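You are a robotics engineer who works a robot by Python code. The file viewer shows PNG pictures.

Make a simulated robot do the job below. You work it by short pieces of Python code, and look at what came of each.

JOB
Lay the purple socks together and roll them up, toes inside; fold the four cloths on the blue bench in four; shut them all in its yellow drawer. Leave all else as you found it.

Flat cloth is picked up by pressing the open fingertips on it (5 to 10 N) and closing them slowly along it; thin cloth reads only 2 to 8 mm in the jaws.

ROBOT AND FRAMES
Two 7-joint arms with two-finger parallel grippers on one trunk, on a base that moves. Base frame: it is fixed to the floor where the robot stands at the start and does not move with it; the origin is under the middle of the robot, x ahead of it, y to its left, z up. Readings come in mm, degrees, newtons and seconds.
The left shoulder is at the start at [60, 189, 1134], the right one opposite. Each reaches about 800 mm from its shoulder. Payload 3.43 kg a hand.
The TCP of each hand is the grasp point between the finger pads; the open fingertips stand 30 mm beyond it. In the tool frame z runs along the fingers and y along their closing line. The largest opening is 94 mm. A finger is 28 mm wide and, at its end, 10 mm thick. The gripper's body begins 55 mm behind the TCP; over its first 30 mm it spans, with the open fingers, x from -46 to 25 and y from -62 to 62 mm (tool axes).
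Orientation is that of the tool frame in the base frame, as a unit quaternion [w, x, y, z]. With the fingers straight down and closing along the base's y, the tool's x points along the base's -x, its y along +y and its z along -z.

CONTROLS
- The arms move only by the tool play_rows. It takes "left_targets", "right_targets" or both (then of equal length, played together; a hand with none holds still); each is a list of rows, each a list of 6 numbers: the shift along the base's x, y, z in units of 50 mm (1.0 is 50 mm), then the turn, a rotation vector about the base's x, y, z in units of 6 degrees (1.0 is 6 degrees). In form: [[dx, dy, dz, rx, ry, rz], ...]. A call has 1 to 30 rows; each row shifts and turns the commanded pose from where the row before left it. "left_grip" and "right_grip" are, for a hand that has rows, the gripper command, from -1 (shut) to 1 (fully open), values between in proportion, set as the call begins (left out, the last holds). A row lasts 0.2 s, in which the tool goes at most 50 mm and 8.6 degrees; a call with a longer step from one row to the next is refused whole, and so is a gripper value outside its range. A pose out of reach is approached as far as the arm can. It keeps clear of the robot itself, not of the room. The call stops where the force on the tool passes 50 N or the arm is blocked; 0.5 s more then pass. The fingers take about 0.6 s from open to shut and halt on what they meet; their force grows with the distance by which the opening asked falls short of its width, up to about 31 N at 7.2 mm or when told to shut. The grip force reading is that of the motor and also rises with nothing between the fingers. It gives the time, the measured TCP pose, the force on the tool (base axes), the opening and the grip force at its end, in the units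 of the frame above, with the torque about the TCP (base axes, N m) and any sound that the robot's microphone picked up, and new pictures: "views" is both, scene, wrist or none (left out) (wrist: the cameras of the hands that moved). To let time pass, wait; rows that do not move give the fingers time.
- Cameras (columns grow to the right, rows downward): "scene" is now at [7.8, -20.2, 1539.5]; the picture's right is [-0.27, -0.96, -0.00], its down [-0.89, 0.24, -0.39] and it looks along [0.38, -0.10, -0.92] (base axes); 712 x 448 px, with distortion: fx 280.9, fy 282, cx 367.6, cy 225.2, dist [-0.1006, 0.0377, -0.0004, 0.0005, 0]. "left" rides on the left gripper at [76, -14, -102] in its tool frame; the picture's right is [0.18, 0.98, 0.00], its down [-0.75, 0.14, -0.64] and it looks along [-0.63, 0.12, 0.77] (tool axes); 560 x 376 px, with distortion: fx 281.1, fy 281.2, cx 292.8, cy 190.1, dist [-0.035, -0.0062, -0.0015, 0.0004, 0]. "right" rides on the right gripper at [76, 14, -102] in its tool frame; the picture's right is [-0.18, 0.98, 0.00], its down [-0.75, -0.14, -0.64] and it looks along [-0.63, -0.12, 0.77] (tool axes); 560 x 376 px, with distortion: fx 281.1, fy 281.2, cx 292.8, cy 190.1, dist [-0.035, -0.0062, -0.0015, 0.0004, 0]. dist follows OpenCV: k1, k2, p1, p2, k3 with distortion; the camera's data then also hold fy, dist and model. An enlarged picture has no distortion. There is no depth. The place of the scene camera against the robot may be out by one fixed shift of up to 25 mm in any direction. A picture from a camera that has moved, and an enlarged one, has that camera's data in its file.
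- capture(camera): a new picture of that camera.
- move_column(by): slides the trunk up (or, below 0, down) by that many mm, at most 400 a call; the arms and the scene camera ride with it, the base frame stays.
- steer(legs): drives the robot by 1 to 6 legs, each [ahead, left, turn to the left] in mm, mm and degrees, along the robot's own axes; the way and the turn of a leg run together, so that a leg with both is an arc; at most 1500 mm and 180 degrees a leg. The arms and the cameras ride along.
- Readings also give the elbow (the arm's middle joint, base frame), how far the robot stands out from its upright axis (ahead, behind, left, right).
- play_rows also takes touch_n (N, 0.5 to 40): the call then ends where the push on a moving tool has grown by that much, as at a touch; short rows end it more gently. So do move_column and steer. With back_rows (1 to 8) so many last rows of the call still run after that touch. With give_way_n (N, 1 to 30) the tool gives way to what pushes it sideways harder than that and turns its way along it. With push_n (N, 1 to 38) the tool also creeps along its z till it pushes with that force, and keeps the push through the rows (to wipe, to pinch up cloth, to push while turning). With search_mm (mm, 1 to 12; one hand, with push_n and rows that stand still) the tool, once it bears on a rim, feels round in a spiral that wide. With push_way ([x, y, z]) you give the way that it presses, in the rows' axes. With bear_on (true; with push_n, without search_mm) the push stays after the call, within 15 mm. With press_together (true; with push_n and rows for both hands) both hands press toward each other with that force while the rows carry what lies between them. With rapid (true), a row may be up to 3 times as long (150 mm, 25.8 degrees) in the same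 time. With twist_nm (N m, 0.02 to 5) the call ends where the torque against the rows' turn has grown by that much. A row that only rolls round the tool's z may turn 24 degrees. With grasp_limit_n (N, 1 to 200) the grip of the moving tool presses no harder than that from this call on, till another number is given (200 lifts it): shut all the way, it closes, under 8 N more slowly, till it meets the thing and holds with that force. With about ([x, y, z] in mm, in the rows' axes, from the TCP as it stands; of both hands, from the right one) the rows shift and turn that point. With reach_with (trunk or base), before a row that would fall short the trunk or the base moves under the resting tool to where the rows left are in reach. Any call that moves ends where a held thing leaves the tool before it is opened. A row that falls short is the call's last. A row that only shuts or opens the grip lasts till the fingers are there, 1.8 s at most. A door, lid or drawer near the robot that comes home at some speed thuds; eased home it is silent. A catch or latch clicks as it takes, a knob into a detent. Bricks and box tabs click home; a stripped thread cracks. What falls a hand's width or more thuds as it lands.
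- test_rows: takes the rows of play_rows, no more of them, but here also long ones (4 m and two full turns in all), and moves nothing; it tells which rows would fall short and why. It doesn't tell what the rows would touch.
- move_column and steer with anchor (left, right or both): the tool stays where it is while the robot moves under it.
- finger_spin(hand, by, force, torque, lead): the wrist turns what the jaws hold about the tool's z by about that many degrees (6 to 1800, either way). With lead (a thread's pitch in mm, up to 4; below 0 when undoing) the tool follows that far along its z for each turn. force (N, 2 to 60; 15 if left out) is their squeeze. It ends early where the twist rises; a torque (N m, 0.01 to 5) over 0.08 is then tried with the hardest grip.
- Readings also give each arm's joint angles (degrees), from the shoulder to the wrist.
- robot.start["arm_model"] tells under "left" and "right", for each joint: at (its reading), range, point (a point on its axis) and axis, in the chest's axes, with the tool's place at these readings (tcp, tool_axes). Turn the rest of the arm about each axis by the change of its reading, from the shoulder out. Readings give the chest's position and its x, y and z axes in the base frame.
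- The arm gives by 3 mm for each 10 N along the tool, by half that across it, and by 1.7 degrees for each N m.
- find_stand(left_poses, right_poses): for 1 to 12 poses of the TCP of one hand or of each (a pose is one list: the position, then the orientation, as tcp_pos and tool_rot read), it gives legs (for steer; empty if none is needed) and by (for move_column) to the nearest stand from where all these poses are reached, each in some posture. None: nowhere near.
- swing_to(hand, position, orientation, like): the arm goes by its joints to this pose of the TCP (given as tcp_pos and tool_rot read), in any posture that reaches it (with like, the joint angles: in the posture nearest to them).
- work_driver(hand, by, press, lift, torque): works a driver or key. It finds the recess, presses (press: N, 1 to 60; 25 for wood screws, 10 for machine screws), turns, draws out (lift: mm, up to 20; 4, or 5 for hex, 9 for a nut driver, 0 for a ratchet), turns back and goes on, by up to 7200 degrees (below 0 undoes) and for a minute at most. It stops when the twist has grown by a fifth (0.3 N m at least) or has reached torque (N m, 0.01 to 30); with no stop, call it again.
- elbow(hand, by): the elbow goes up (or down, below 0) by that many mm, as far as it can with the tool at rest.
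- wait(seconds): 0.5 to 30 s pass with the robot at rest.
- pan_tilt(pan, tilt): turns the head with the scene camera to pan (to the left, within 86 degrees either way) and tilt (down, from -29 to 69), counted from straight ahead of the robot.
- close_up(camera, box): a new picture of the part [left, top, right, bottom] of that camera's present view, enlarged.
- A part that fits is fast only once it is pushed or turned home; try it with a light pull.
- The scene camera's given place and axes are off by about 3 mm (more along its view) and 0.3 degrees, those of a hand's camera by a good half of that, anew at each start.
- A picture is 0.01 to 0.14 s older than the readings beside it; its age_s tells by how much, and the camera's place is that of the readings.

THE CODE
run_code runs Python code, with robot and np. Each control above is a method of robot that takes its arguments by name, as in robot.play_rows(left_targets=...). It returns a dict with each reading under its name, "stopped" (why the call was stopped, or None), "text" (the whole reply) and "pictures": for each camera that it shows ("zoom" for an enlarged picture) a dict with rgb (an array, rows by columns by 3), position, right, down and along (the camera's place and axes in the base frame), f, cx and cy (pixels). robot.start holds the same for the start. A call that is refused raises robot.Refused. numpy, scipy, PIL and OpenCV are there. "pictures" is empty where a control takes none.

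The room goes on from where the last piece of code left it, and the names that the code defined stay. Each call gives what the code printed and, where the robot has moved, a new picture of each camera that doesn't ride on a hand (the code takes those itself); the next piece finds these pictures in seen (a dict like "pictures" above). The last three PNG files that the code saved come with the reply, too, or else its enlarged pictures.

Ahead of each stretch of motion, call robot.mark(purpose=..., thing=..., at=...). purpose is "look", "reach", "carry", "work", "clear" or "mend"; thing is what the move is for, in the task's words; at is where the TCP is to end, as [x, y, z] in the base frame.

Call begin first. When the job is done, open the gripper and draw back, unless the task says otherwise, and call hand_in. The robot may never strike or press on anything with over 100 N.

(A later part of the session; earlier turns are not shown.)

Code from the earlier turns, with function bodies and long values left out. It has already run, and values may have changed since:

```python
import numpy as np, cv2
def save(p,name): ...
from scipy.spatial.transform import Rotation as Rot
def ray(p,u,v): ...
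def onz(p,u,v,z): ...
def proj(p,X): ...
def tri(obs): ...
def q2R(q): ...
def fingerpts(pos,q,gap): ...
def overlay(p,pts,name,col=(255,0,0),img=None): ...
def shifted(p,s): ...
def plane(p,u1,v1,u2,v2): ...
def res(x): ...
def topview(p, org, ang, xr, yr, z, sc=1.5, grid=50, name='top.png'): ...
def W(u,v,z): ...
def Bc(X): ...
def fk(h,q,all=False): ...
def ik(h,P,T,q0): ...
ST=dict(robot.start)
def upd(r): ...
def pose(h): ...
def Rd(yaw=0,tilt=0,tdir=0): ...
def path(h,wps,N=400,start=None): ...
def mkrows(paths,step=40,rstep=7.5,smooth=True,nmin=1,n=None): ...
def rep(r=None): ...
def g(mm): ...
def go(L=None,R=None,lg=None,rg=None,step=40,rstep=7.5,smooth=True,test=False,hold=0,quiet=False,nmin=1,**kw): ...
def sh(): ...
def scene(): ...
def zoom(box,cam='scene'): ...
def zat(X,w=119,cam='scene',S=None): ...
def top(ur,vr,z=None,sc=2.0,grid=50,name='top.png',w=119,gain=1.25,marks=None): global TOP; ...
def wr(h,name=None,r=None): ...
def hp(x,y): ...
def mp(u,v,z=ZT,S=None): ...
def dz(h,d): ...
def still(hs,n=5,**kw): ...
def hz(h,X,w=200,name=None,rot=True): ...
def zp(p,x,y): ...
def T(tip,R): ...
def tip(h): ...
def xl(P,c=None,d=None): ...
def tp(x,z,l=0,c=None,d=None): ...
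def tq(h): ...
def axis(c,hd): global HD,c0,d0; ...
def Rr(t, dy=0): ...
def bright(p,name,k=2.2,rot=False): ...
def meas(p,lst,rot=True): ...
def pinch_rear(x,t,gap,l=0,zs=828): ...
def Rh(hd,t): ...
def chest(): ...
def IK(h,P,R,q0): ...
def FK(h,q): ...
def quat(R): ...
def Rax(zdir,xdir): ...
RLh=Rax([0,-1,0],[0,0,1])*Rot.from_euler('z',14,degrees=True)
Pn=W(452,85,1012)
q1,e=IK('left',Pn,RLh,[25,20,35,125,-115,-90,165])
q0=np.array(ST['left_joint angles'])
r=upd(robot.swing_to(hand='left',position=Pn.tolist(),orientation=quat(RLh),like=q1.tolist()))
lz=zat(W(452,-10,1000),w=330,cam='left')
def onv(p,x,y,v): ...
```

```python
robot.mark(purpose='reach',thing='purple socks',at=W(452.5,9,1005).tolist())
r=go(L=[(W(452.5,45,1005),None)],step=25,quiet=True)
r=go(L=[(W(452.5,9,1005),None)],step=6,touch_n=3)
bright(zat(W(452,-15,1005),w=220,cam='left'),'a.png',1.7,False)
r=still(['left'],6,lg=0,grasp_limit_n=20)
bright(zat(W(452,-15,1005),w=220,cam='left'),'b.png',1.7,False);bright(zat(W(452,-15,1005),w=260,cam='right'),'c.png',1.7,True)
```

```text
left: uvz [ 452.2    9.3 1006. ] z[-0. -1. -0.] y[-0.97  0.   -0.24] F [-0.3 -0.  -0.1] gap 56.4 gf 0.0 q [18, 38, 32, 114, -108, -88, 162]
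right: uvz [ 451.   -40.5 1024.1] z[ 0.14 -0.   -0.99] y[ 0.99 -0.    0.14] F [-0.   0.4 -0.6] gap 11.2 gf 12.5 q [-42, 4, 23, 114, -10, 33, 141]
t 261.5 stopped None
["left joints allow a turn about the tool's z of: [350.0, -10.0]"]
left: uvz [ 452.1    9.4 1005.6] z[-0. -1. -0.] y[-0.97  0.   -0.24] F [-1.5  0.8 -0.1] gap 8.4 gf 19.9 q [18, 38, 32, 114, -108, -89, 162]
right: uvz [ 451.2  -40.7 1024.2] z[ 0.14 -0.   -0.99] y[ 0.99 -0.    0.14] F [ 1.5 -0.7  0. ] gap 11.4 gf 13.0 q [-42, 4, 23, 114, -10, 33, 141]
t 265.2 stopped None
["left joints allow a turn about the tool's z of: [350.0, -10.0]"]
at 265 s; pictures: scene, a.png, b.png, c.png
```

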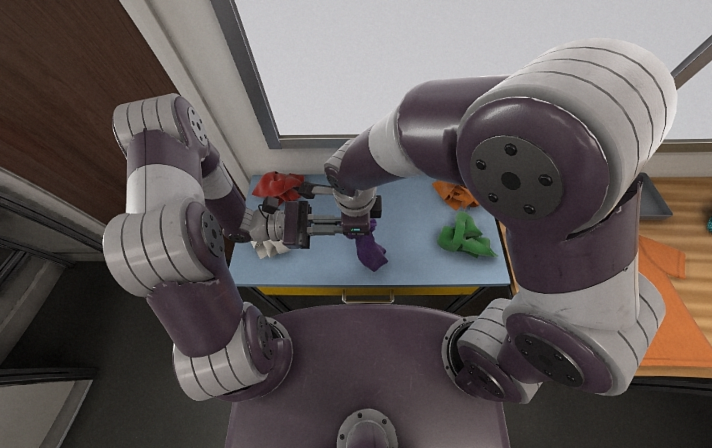

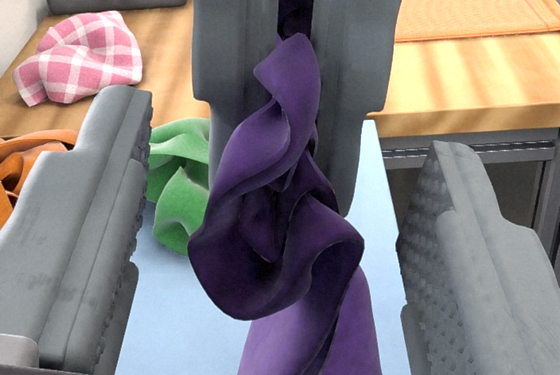

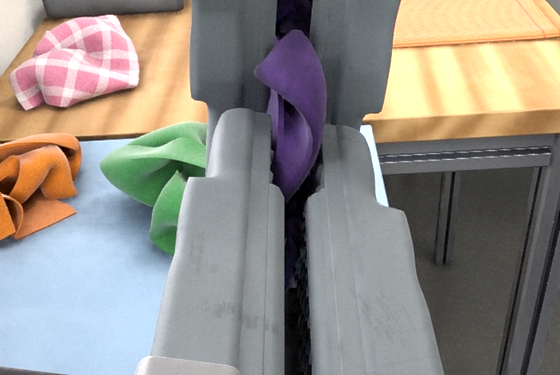

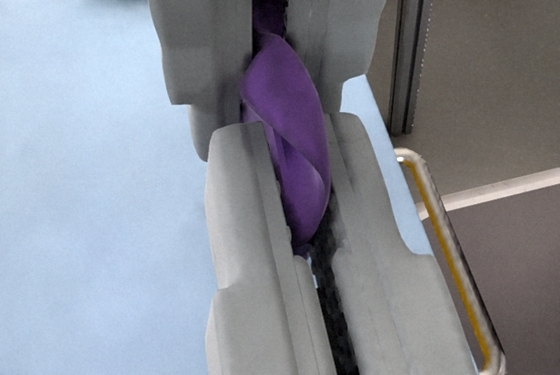

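```python
r=still(['right'],3,rg=66,quiet=True)
r=go(R=[T(np.array([455,-48,1050]),Rh(-180,0))],step=25)
def look3(X,wr_=300,ws=110):
    bright(zat(X,w=wr_,cam='right'),'a.png',1.7,True);bright(zat(X+[0,0,-40],w=ws),'z.png',2);bright(zat(X,w=300,cam='left'),'left.png',1.7,False)
look3(W(452,-40,1000))
```

```text
left: uvz [ 452.3    9.  1005.6] z[-0. -1. -0.] y[-0.97  0.   -0.24] F [-0.5 -0.3 -0.1] gap 8.4 gf 20.4 q [18, 38, 32, 114, -108, -89, 162]
right: uvz [ 454.2  -48.5 1080.4] z[-0.    0.01 -1.  ] y[ 1.    0.01 -0.  ] F [ 0.5 -0.  -0.4] gap 66.3 gf 0.0 q [-37, 4, 16, 109, 0, 51, 126]
t 267.7 stopped None
["right joints allow a turn about the tool's z of: [40.0, -300.0]"]
at 268 s; pictures: scene, a.png, z.png, left.png
```

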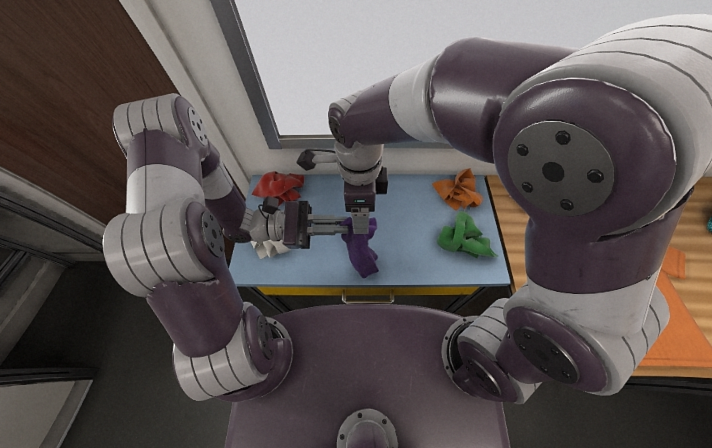

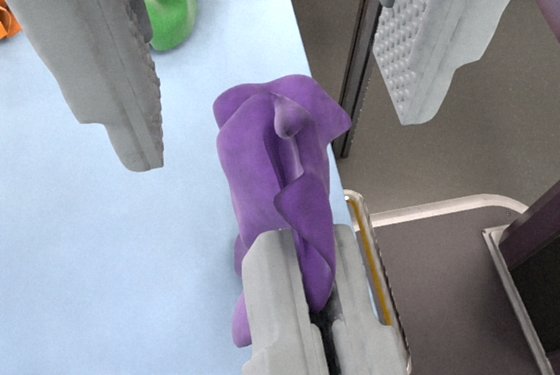

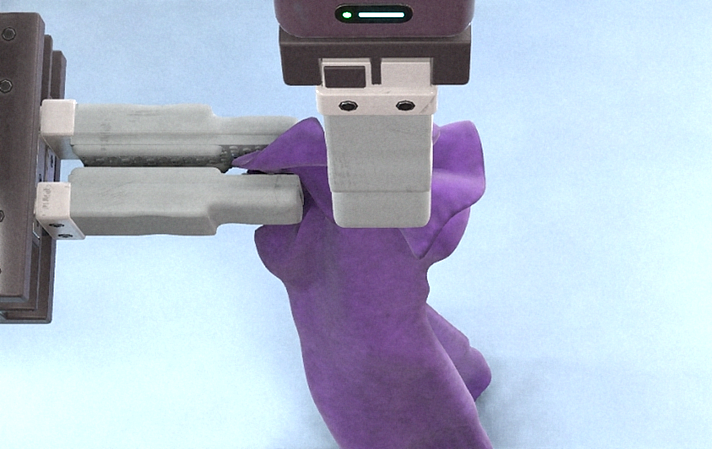

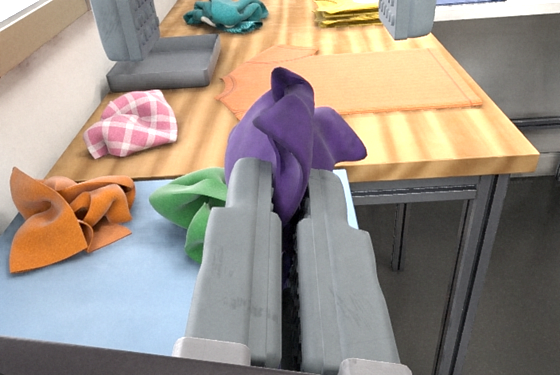

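```python
robot.mark(purpose='work',thing='purple socks',at=pose('left')[0].tolist())
def spin(h,deg,per=12,shift=(0,0,0),**kw):
    n=int(np.ceil(abs(deg)/per));z=pose(h)[1].as_matrix()[:,2]
    row=np.r_[np.array(shift)/n/50,z*deg/n/6].tolist()
    r=upd(robot.play_rows(**{h+'_targets':[row]*n},**kw));rep(r);return r
r=spin('left',130)
look3(W(452,-40,1000))
```

```text
left: uvz [ 452.7    8.9 1006. ] z[-0. -1. -0.] y[ 0.81 -0.   -0.59] F [-0.5 -0.4 -0.3] gap 7.8 gf 18.0 q [18, 28, 49, 102, -108, -90, 37]
right: uvz [ 454.2  -48.4 1080. ] z[-0.    0.01 -1.  ] y[ 1.    0.01 -0.  ] F [ 0.4  0.  -0.2] gap 66.3 gf 0.1 q [-37, 4, 16, 109, 0, 51, 126]
t 270.4 stopped None
["left joints allow a turn about the tool's z of: [220.0, -140.0]"]
at 272 s; pictures: scene, a.png, z.png, left.png
```

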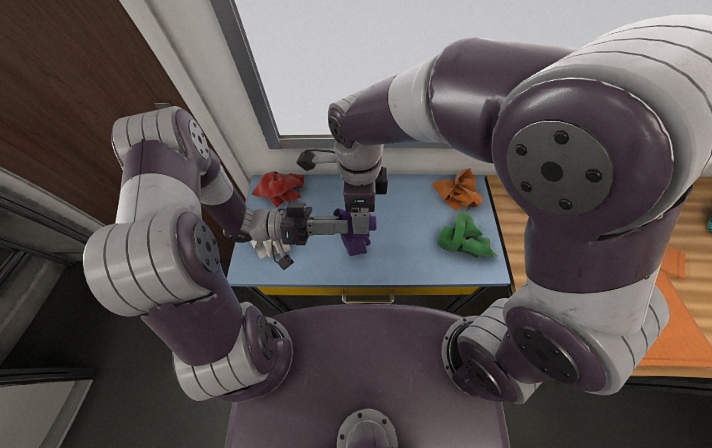

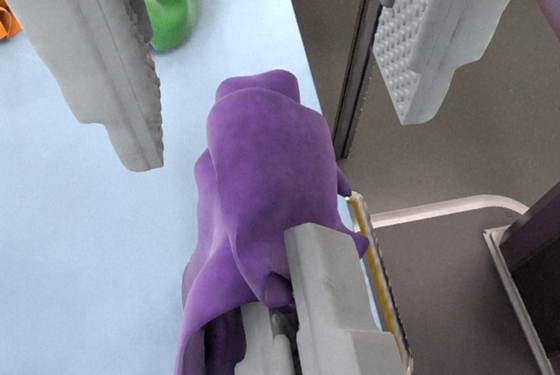

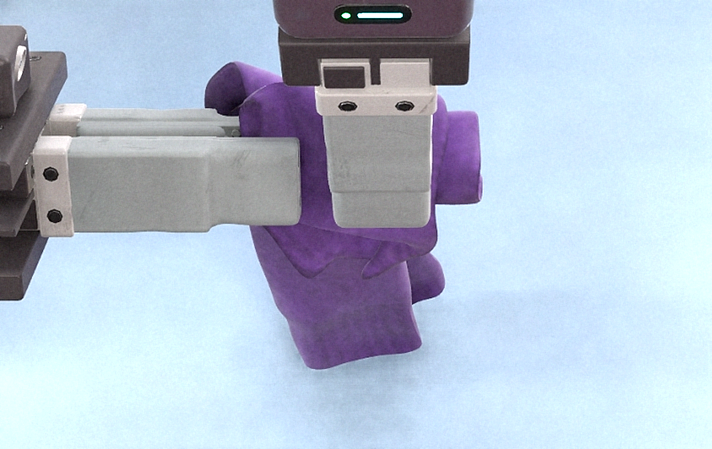

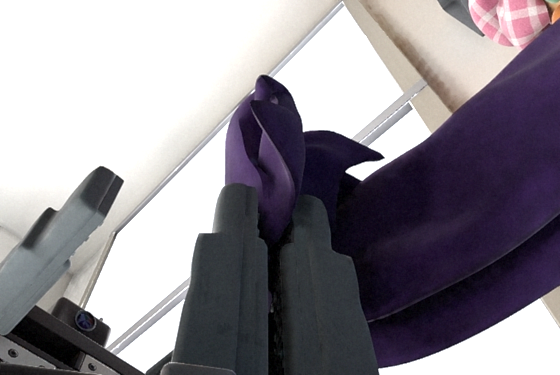

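```python
r=spin('left',204)
look3(W(452,-35,1000))
```

```text
left: uvz [ 452.2    9.  1005.8] z[-0.01 -1.   -0.01] y[-0.98  0.01  0.21] F [-0.7 -0.7  0. ] gap 6.1 gf 21.7 q [18, 4, 85, 75, -108, -94, -153]
right: uvz [ 454.   -48.3 1080.1] z[-0.    0.01 -1.  ] y[ 1.    0.01 -0.  ] F [ 0.2  0.1 -0.5] gap 66.3 gf 0.1 q [-37, 4, 15, 109, 0, 51, 126]
t 275.7 stopped None
["left joints allow a turn about the tool's z of: [20.0, -340.0]"]
at 276 s; pictures: scene, a.png, z.png, left.png
```

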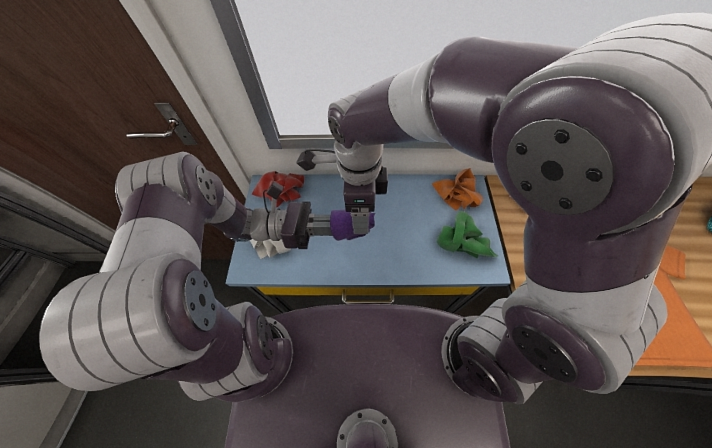

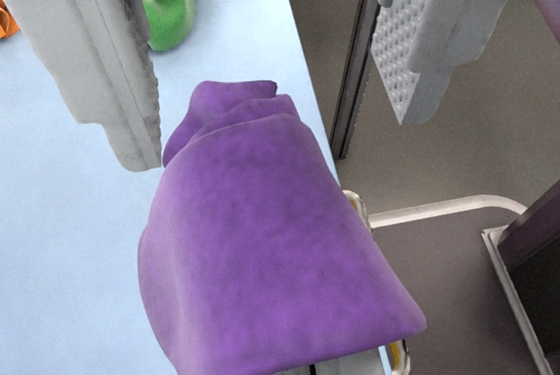

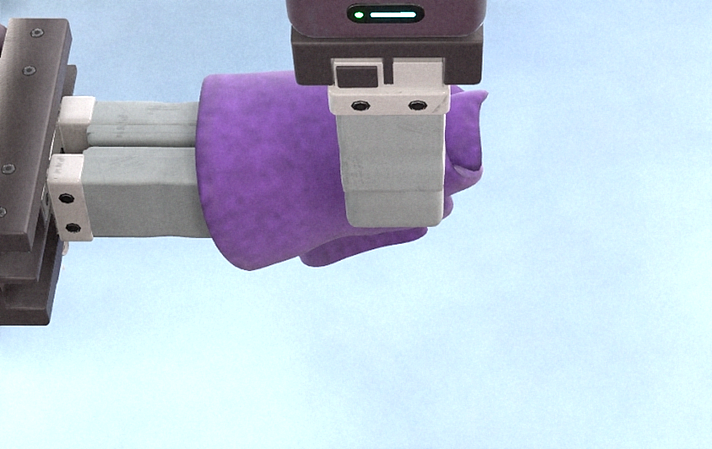

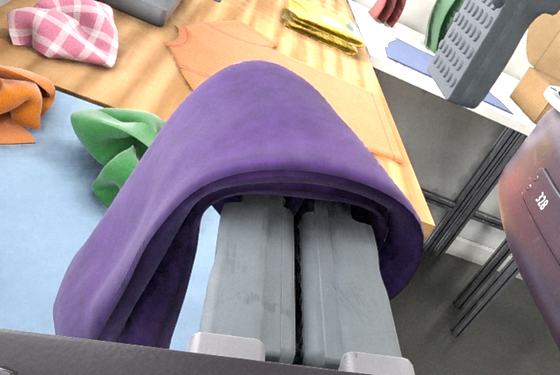

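```python
robot.mark(purpose='mend',thing='purple socks',at=pose('left')[0].tolist())
r=spin('left',-334,per=20)
look3(W(452,-40,1000))
```

```text
left: uvz [ 452.7    9.6 1005.9] z[-0.01 -1.   -0.  ] y[-0.97  0.01 -0.24] F [-0.4 -0.3 -0.1] gap 5.5 gf 16.9 q [18, 40, 29, 115, -108, -88, 162]
right: uvz [ 454.   -48.3 1080.1] z[-0.    0.01 -1.  ] y[ 1.    0.01 -0.  ] F [-0.2  0.3 -0.3] gap 66.3 gf 0.1 q [-37, 4, 15, 109, 0, 51, 126]
t 280.2 stopped None
["left joints allow a turn about the tool's z of: [350.0, -10.0]"]
at 281 s; pictures: scene, a.png, z.png, left.png
```

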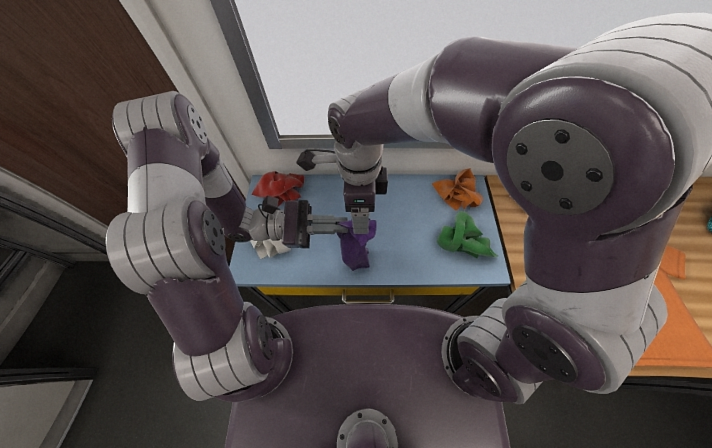

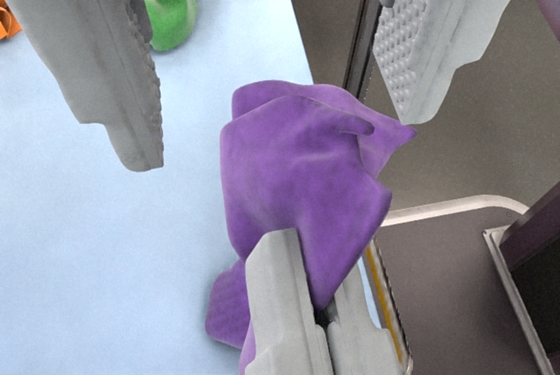

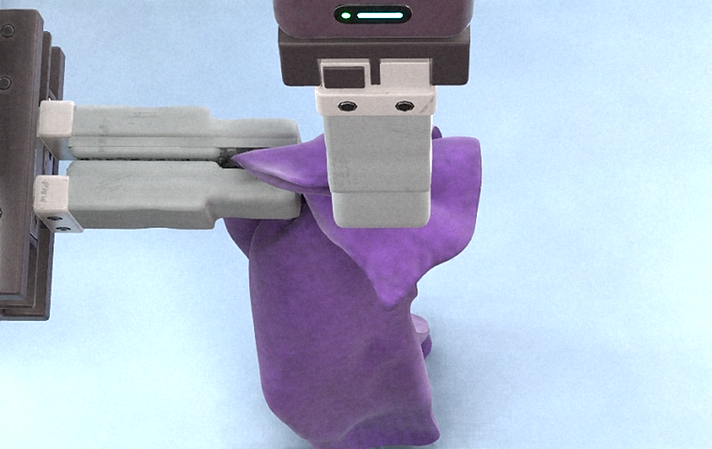

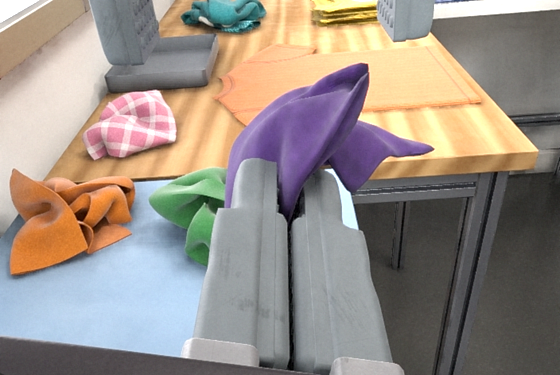

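```python
r=spin('left',150,per=20)
rz=zat(W(452,-40,1015),w=220,cam='right');bright(rz,'a.png',1.9,True)
sz=zat(W(452,-45,1010),w=60);bright(sz,'z.png',2.2)
bright(zat(W(452,-30,1010),w=300,cam='left'),'left.png',2.5,False)
```

```text
left: uvz [ 452.8    9.7 1005.1] z[-0.01 -1.    0.  ] y[ 0.96 -0.01 -0.27] F [-0.2 -0.2 -0.4] gap 5.5 gf 16.8 q [18, 26, 52, 100, -109, -91, 18]
right: uvz [ 454.2  -48.4 1080. ] z[-0.    0.01 -1.  ] y[ 1.    0.01 -0.  ] F [ 0.4 -0.  -0.4] gap 66.3 gf 0.0 q [-37, 5, 14, 110, 0, 50, 126]
t 283.1 stopped None
["left joints allow a turn about the tool's z of: [200.0, -160.0]"]
at 284 s; pictures: scene, a.png, z.png, left.png
```

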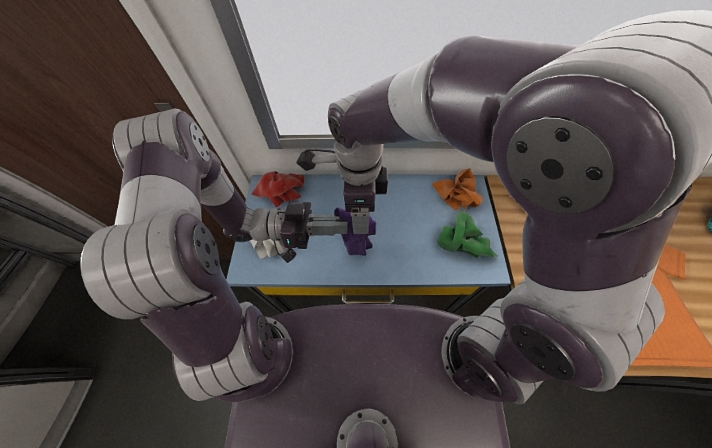

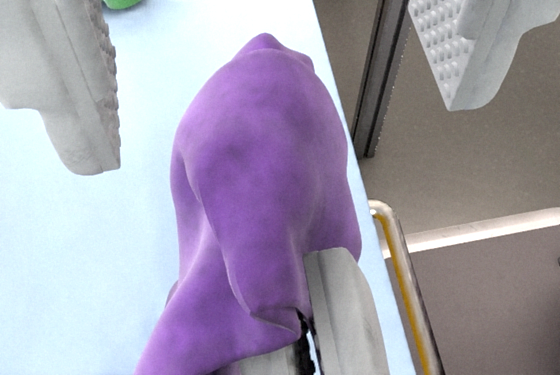

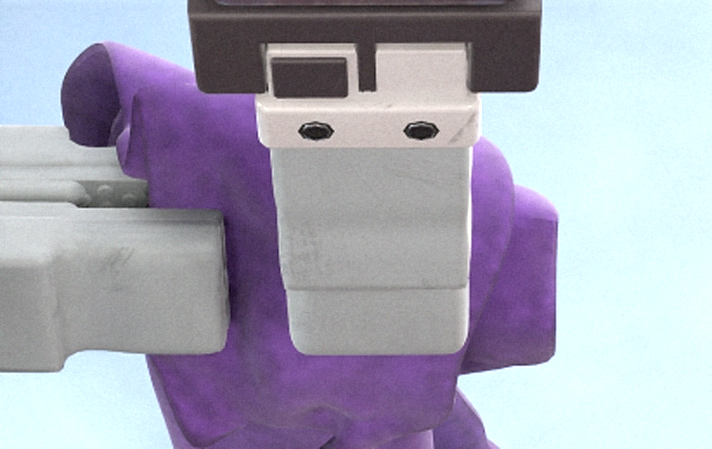

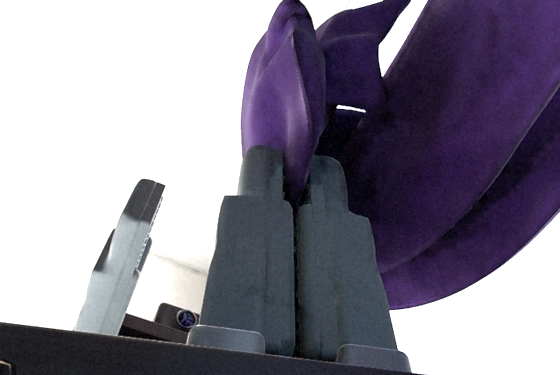

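```python
r=spin('left',-150,per=20)
r=go(R=[T(np.array([453,-43,1020]),Rh(-180,6)),T(np.array([455,-42,996]),Rh(-180,8))],step=15,quiet=True)
r=still(['right'],5,rg=0,grasp_limit_n=15)
bright(zat(W(452,-30,1005),w=260,cam='right'),'a.png',1.7,True)
```

```text
left: uvz [ 451.7    9.8 1006. ] z[-0.02 -1.    0.01] y[-0.97  0.02 -0.24] F [-0.3 -0.2  0.1] gap 5.5 gf 17.3 q [18, 40, 29, 115, -109, -89, 162]
right: uvz [ 454.1  -48.3 1080.1] z[-0.    0.01 -1.  ] y[ 1.    0.01 -0.  ] F [ 0.3 -0.1 -0.2] gap 66.3 gf 0.0 q [-37, 5, 14, 110, 0, 50, 126]
t 285.9 stopped None
["left joints allow a turn about the tool's z of: [350.0, -10.0]"]
left: uvz [ 452.8   10.  1005.4] z[-0.02 -1.    0.01] y[-0.97  0.01 -0.24] F [1.1 1.7 0.7] gap 5.5 gf 17.3 q [18, 40, 29, 114, -109, -89, 162]
right: uvz [ 451.1  -41.5 1025.2] z[ 0.13 -0.01 -0.99] y[ 0.99 -0.    0.13] F [-1.7 -1.8 -0.5] gap 9.9 gf 14.9 q [-42, 6, 21, 115, -10, 34, 140]
t 291.0 stopped None
["right joints allow a turn about the tool's z of: [30.0, -310.0]"]
at 291 s; pictures: scene, a.png
```

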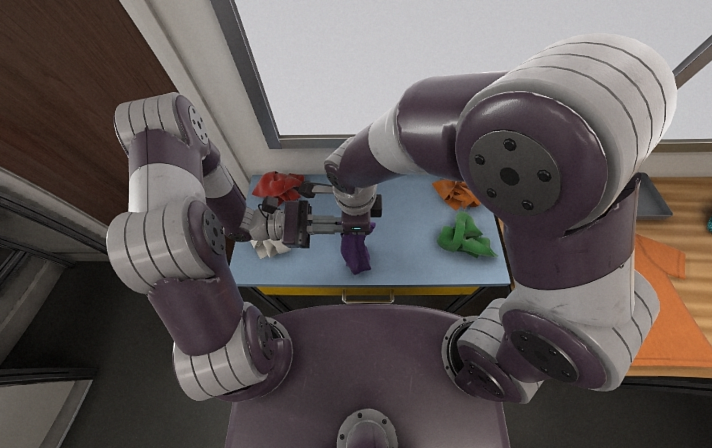

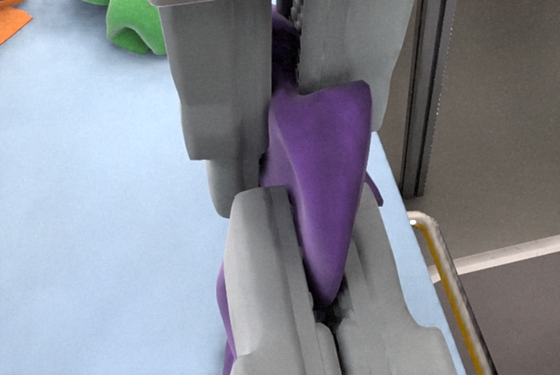

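```python
r=still(['left'],3,lg=50,quiet=True)
Lw=[(W(452,80,1006),None),(W(452,150,1006),None),(W(452,150,1006),None),(W(452,150,1006),None)]
Rw=[T(np.array([490,-110,990]),Rh(-160,4)),T(np.array([520,-120,945]),Rh(-135,0)),T(np.array([535,-55,870]),Rh(-122,0)),T(np.array([540,15,814]),Rh(-118,-3))]
go(L=Lw,R=Rw,test=True)
r=go(L=Lw,R=Rw,step=28)
top((420,660),(-220,100),sc=3,gain=1.8);bright(zat(W(535,-20,812),w=400,cam='right'),'a.png',1.7,True)
```

```text
11 every row is in reach
left: uvz [ 450.9  150.4 1005.8] z[-0.02 -1.    0.01] y[-0.97  0.01 -0.24] F [-0.4 -0.6 -0.3] gap 50.2 gf 0.1 q [41, 46, 23, 103, -131, -96, 172]
right: uvz [540.   16.5 844.1] z[-0.02 -0.04 -1.  ] y[ 0.47  0.88 -0.05] F [ 0.1 -0.1  1.6] gap 9.7 gf 13.9 q [-38, 48, 21, 81, -2, 33, 68]
t 295.6 stopped None
["left joints allow a turn about the tool's z of: [350.0, 0.0]", "right joints allow a turn about the tool's z of: [100.0, -240.0]"]
at 296 s; pictures: scene, top.png, a.png
```

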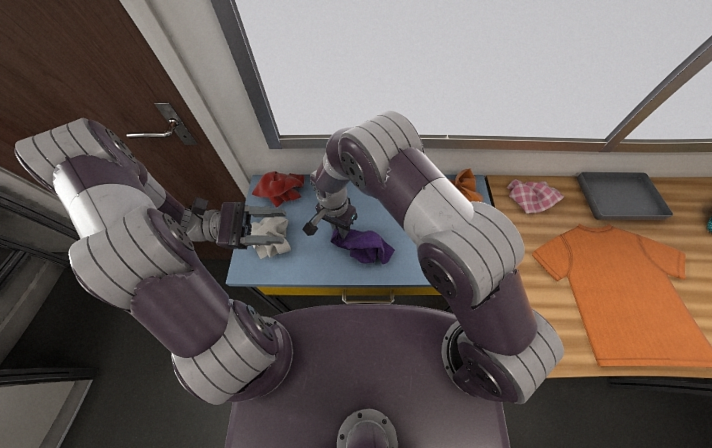

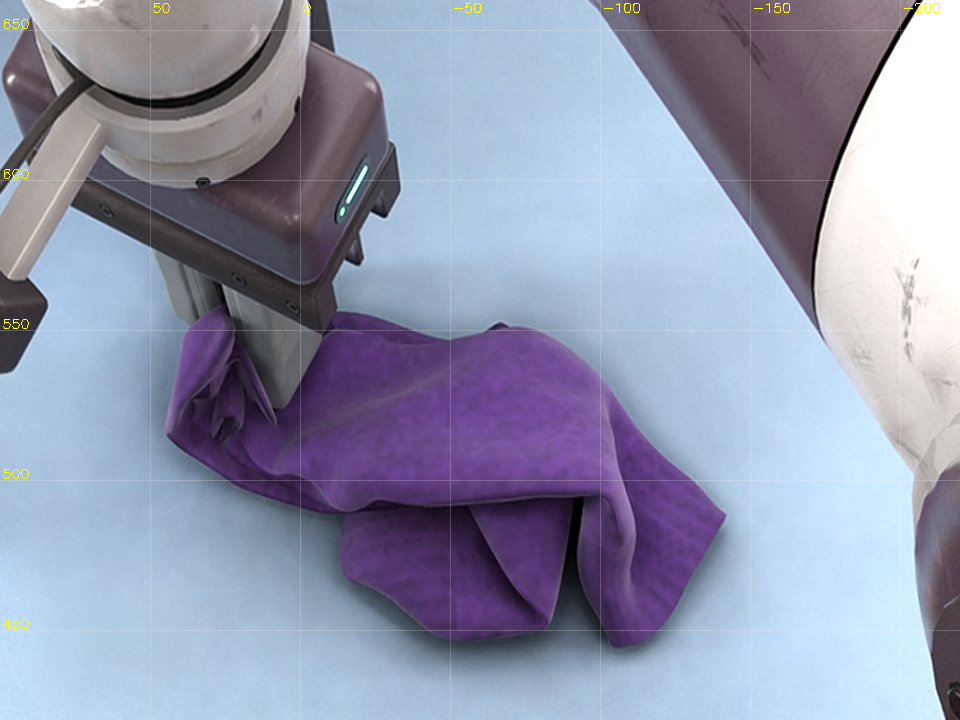

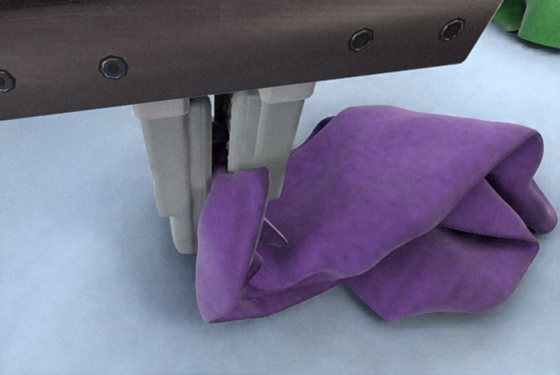

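```python
import inspect, time
rep()
```

```text
left: uvz [ 450.9  150.4 1005.8] z[-0.02 -1.    0.01] y[-0.97  0.01 -0.24] F [-0.4 -0.6 -0.3] gap 50.2 gf 0.1 q [41, 46, 23, 103, -131, -96, 172]
right: uvz [540.   16.5 844.1] z[-0.02 -0.04 -1.  ] y[ 0.47  0.88 -0.05] F [ 0.1 -0.1  1.6] gap 9.7 gf 13.9 q [-38, 48, 21, 81, -2, 33, 68]
t 295.6 stopped None
at 296 s; pictures: none, as the robot has not moved
```

```python
top((380,800),(-460,330),sc=1.4,name='top.png')
bright(zat(W(510,-40,800),w=130),'z.png',1.8)
wr('right')
```

```text
at 296 s; pictures: top.png, z.png, right.png
```

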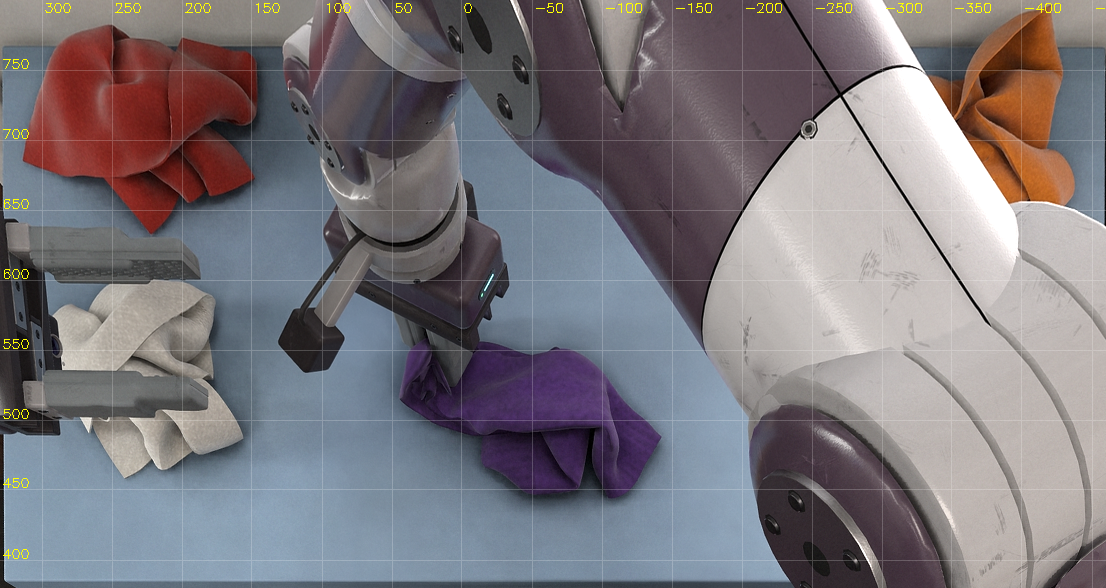

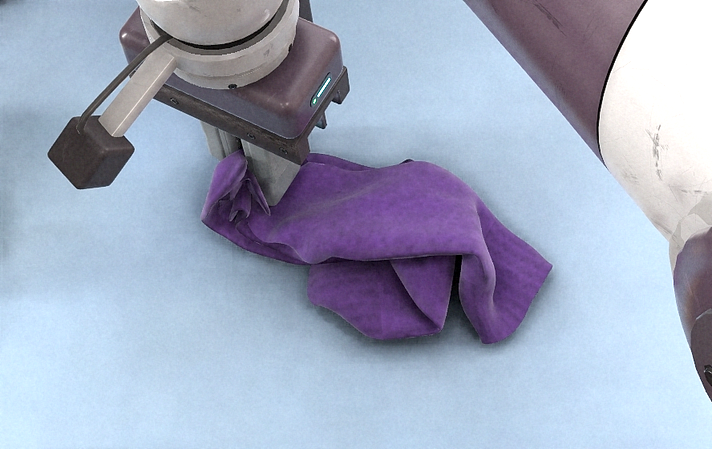

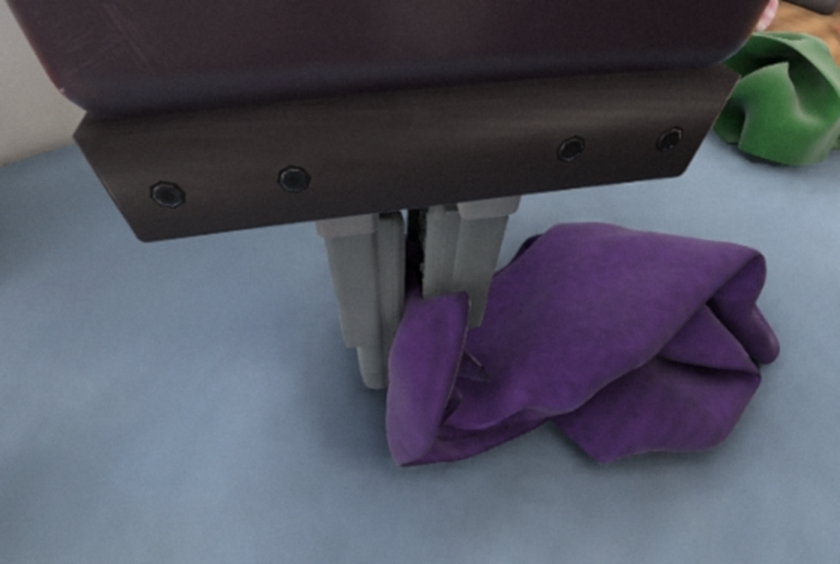

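```python
robot.mark(purpose='mend',thing='purple socks',at=W(540,16,890).tolist())
r=still(['right'],5,rg=52)
p,R=pose('right')
go(R=[(p+[0,0,45],None)],step=20)
bright(zat(W(535,0,800),w=119),'z.png',2.0)
bright(zat(W(535,10,810),w=300,cam='right'),'a.png',1.7,True)
```

```text
left: uvz [ 451.   150.3 1005.7] z[-0.02 -1.    0.01] y[-0.97  0.01 -0.24] F [-0.3 -0.2 -0.3] gap 50.2 gf 0.0 q [41, 46, 23, 103, -131, -96, 172]
right: uvz [540.   16.  844.2] z[-0.02 -0.04 -1.  ] y[ 0.47  0.88 -0.05] F [-0.   0.4 -0.5] gap 52.2 gf 0.0 q [-38, 48, 21, 81, -2, 33, 67]
t 297.0 stopped None
["right joints allow a turn about the tool's z of: [100.0, -240.0]"]
left: uvz [ 451.   150.3 1005.7] z[-0.02 -1.    0.01] y[-0.97  0.01 -0.24] F [-0.5 -0.5 -0.1] gap 50.2 gf 0.1 q [41, 46, 23, 103, -131, -96, 172]
right: uvz [539.8  15.6 889.3] z[-0.02 -0.04 -1.  ] y[ 0.47  0.88 -0.05] F [ 0.3 -0.1 -0.4] gap 52.2 gf 0.0 q [-38, 42, 19, 84, -2, 37, 67]
t 298.0 stopped None
["right joints allow a turn about the tool's z of: [100.0, -240.0]"]
at 298 s; pictures: scene, z.png, a.png
```

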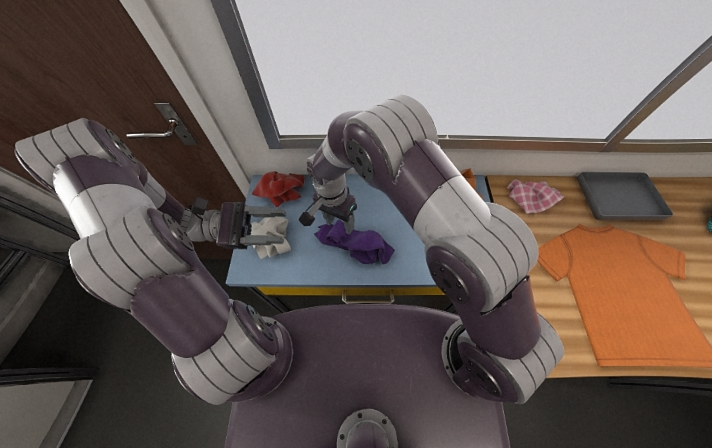

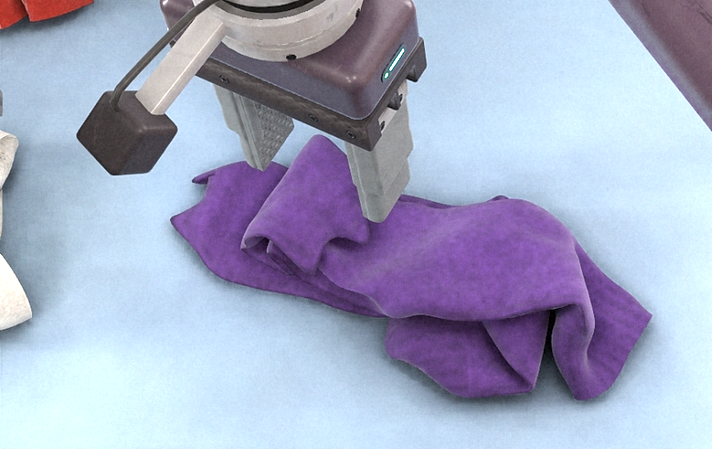

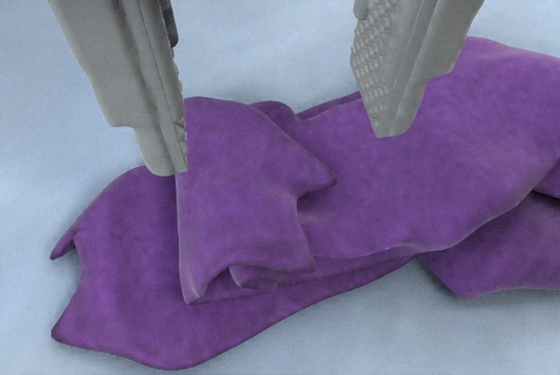

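```python
top((430,620),(-160,110),sc=4,grid=25,name='top.png',w=80,gain=1.9,z=797)
p=zat(W(535,20,810),w=200,cam='right');bright(p,'a.png',1.9,True)
pl=zat(W(535,20,810),w=150,cam='left');bright(pl,'left.png',1.9,False)
print(p['rgb'].shape)
```

```text
(375, 560, 3)
at 298 s; pictures: top.png, a.png, left.png
```

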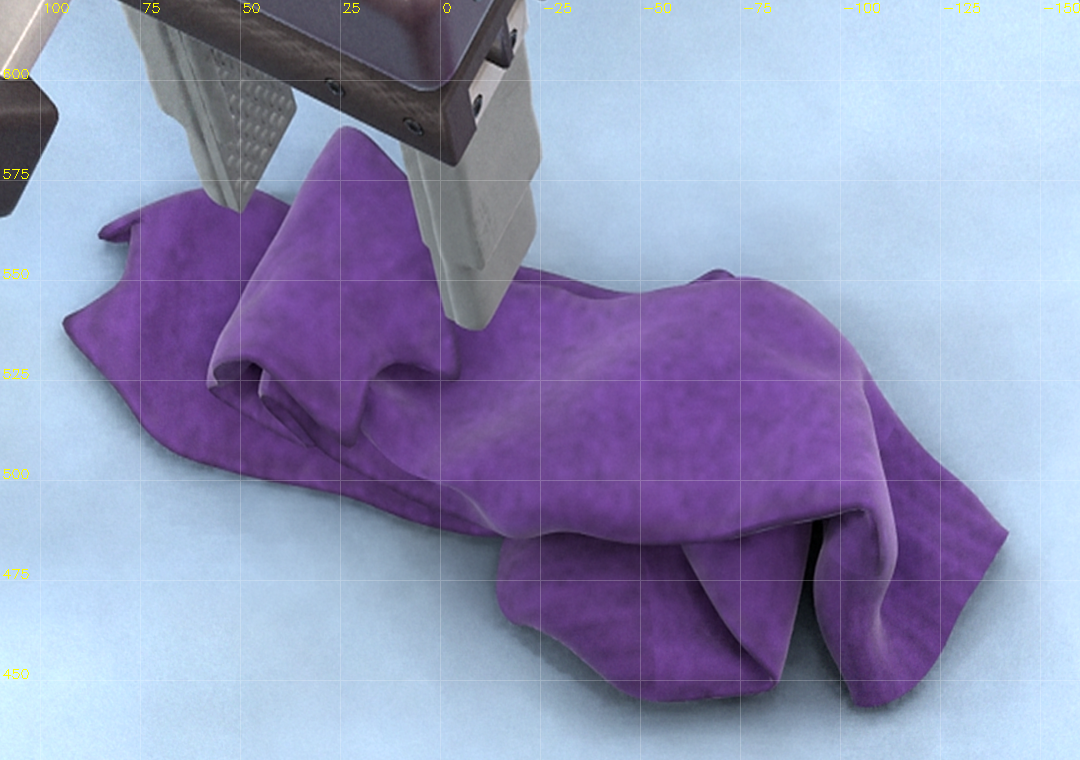

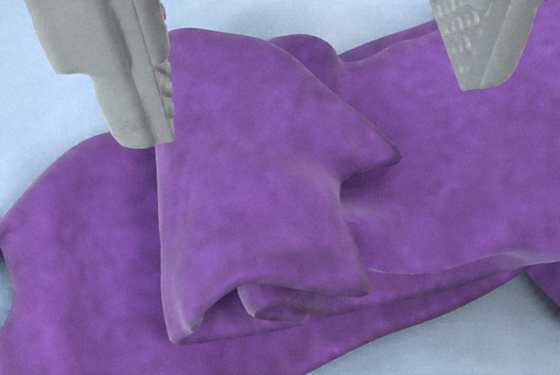

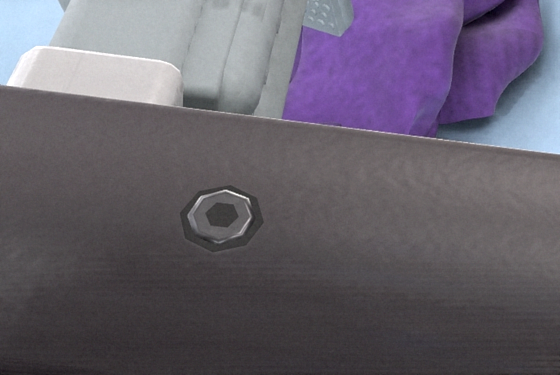

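```python
S=scene()
def topray(x,y):
    u=TOP['ur'][1]-y/TOP['sc'];v=TOP['vr'][1]-x/TOP['sc'];return proj(S,W(u,v,TOP['z']))[0]
axis((547,90),-104)
for nm,a,b in [('prong1',(458,377),(398,158)),('prong2',(352,443),(365,293)),('foldnear',(208,384),(178,342)),('inner',(262,398),(255,315)),('foldfar',(347,127),(190,30))]:
    X,e=tri([(S,*topray(*a)),(p,*zp(p,*b))]);print(nm,Bc(X).round(0),xl(Bc(X)),e)
print(tip('right'),xl(tip('right')))
```

```text
prong1 [521.  -6. 810.] [99.6 -2. ] [1.6, 1.6]
prong2 [504.  20. 809.] [ 78.1 -25. ] [0.5, 0.5]
foldnear [523.  57. 799.] [ 37.4 -15.1] [0.4, 0.4]
inner [515.  42. 809.] [ 54.  -19.4] [0.7, 0.7]
foldfar [571.  20. 829.] [62.5 40.5] [1.7, 1.7]
[539.20031942  14.28127467 859.33658994] [75.4 10.8]
at 298 s; pictures: none, as the robot has not moved
```

```python
robot.mark(purpose='reach',thing='purple socks (upper toe)',at=W(*tp(73,840,7)).tolist())
go(R=[T(tp(74,838,8),Rh(-116,0))],rg=26,step=15,quiet=True)
r=go(R=[T(tp(73,803,7),Rh(-116,0))],step=6,touch_n=2.5)
r=still(['right'],2,push_n=4,quiet=True);tq('right');print(tip('right'),xl(tip('right')))
bright(zat(W(*tp(70,815,0)),w=240,cam='right'),'a.png',1.8,True)
bright(zat(W(535,10,800),w=100),'z.png',2.0)
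```

```text
left: uvz [ 451.2  150.4 1005.7] z[-0.02 -1.    0.01] y[-0.97  0.01 -0.24] F [-0.4 -0.5 -0.1] gap 50.2 gf 0.0 q [41, 46, 23, 103, -131, -96, 172]
right: uvz [536.4  17.7 843.4] z[-0.01 -0.   -1.  ] y[ 0.44  0.9  -0.  ] F [0.1 0.3 1.9] gap 25.3 gf 0.1 q [-37, 46, 22, 82, 0, 29, 63]
t 301.1 stopped stopped in row 6 (right hand): the force on the tool changed by as much as was asked; the commanded pose now lies on the row's line, as far along as the tool got
["right joints allow a turn about the tool's z of: [100.0, -230.0]", "stopped in row 6 (right hand): the force on the tool changed by as much as was asked; the commanded pose now lies on the row's line, as far along as the tool got"]
right tool F [-0.3  0.2 -3.2] T [-0.027  0.043 -0.   ] load at y 8.4
[536.12827185  17.23725653 813.00060042] [73.2  7.1]
at 302 s; pictures: scene, a.png, z.png
```

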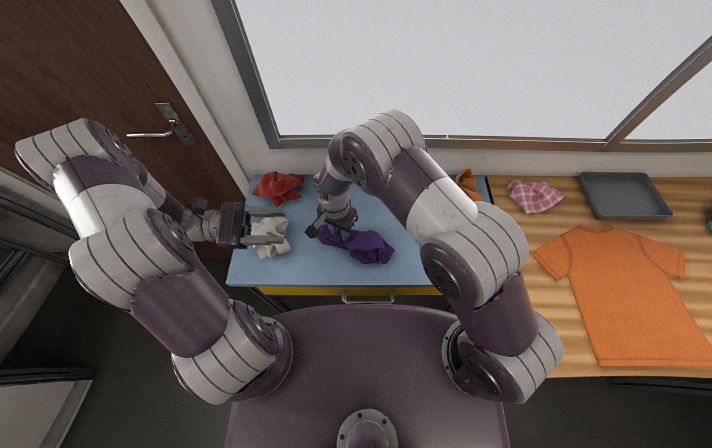

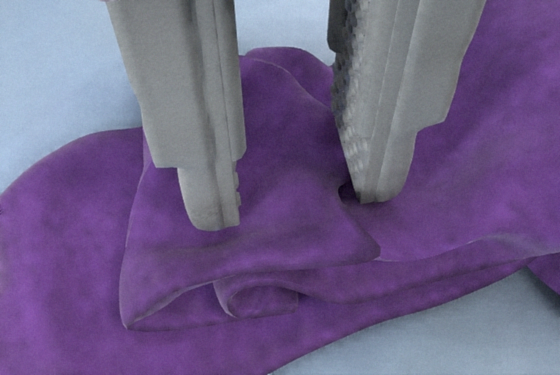

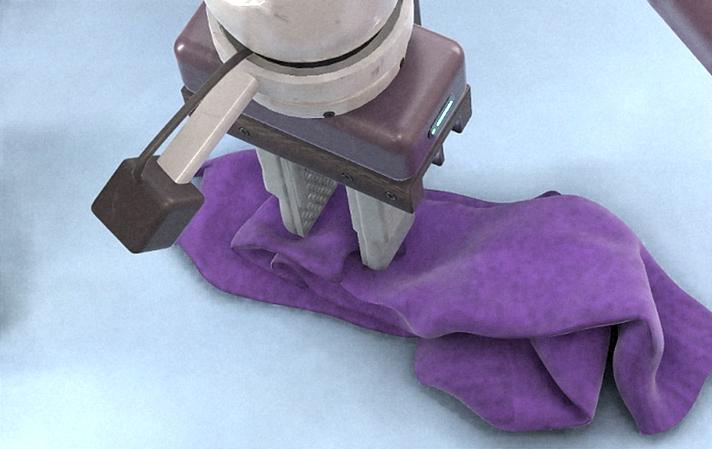

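```python
r=still(['right'],5,rg=0,grasp_limit_n=15,push_n=3.5);tq('right')
robot.mark(purpose='work',thing='purple socks (upper toe)',at=W(*tp(45,880,4)).tolist())
go(R=[T(tp(62,835,6),Rh(-114,0)),T(tp(45,850,4),Rh(-112,0))],step=12)
bright(zat(W(*tp(55,825,0)),w=300,cam='right'),'a.png',1.8,True)
bright(zat(W(535,20,810),w=100),'z.png',2.0)
```

```text
left: uvz [ 451.   150.3 1005.7] z[-0.02 -1.    0.01] y[-0.97  0.01 -0.24] F [-0.5 -0.4 -0.2] gap 50.2 gf 0.2 q [41, 46, 23, 103, -131, -96, 172]
right: uvz [536.6  17.6 843.2] z[ 0.  0. -1.] y[0.44 0.9  0.  ] F [-0.2  0.   2.7] gap 5.5 gf 13.4 q [-38, 46, 22, 83, 0, 28, 63]
t 303.6 stopped None
["right joints allow a turn about the tool's z of: [100.0, -230.0]"]
right tool F [ 0.2 -0.1 -2.7] T [-0.014  0.015  0.   ] load at y 5.1
left: uvz [ 450.9  150.4 1005.8] z[-0.02 -1.    0.01] y[-0.97  0.01 -0.24] F [-0.5 -0.4 -0.2] gap 50.2 gf 0.0 q [41, 46, 23, 103, -131, -96, 172]
right: uvz [539.5  45.7 879.1] z[-0.01 -0.   -1.  ] y[ 0.37  0.93 -0.  ] F [0.1 0.1 0.2] gap 5.3 gf 13.0 q [-40, 45, 19, 80, 0, 36, 62]
t 304.8 stopped None
["right joints allow a turn about the tool's z of: [110.0, -230.0]"]
at 305 s; pictures: scene, a.png, z.png
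```

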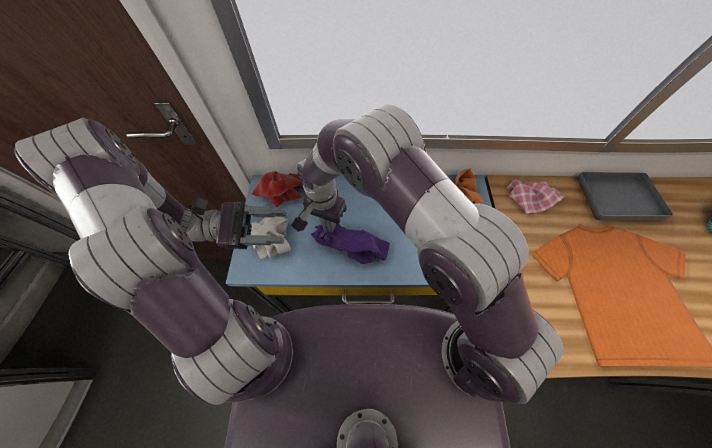

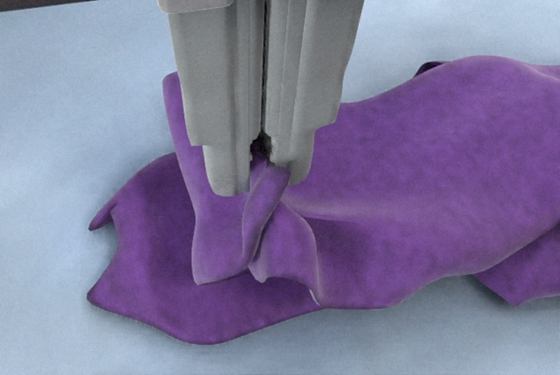

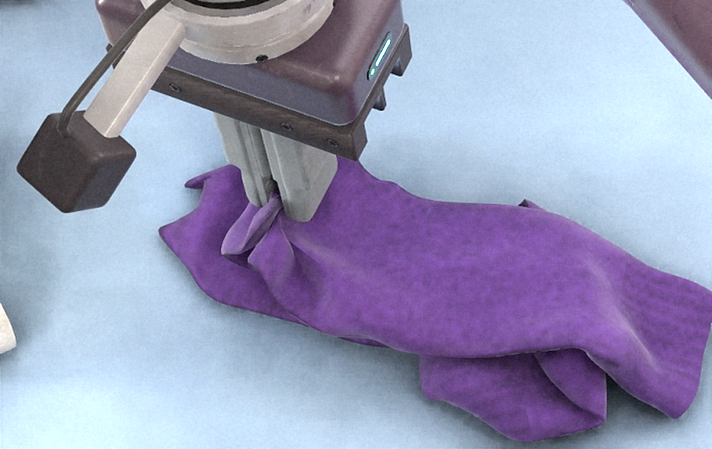

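```python
p=zat(W(*tp(40,830,-10)),w=160,cam='right');bright(p,'a.png',2.2,True)
bright(zat(W(535,45,820),w=60),'z.png',2.4)
top((430,620),(-160,110),sc=4,grid=25,name='top.png',w=80,gain=1.9,z=797)
```

```text
at 305 s; pictures: a.png, z.png, top.png
```

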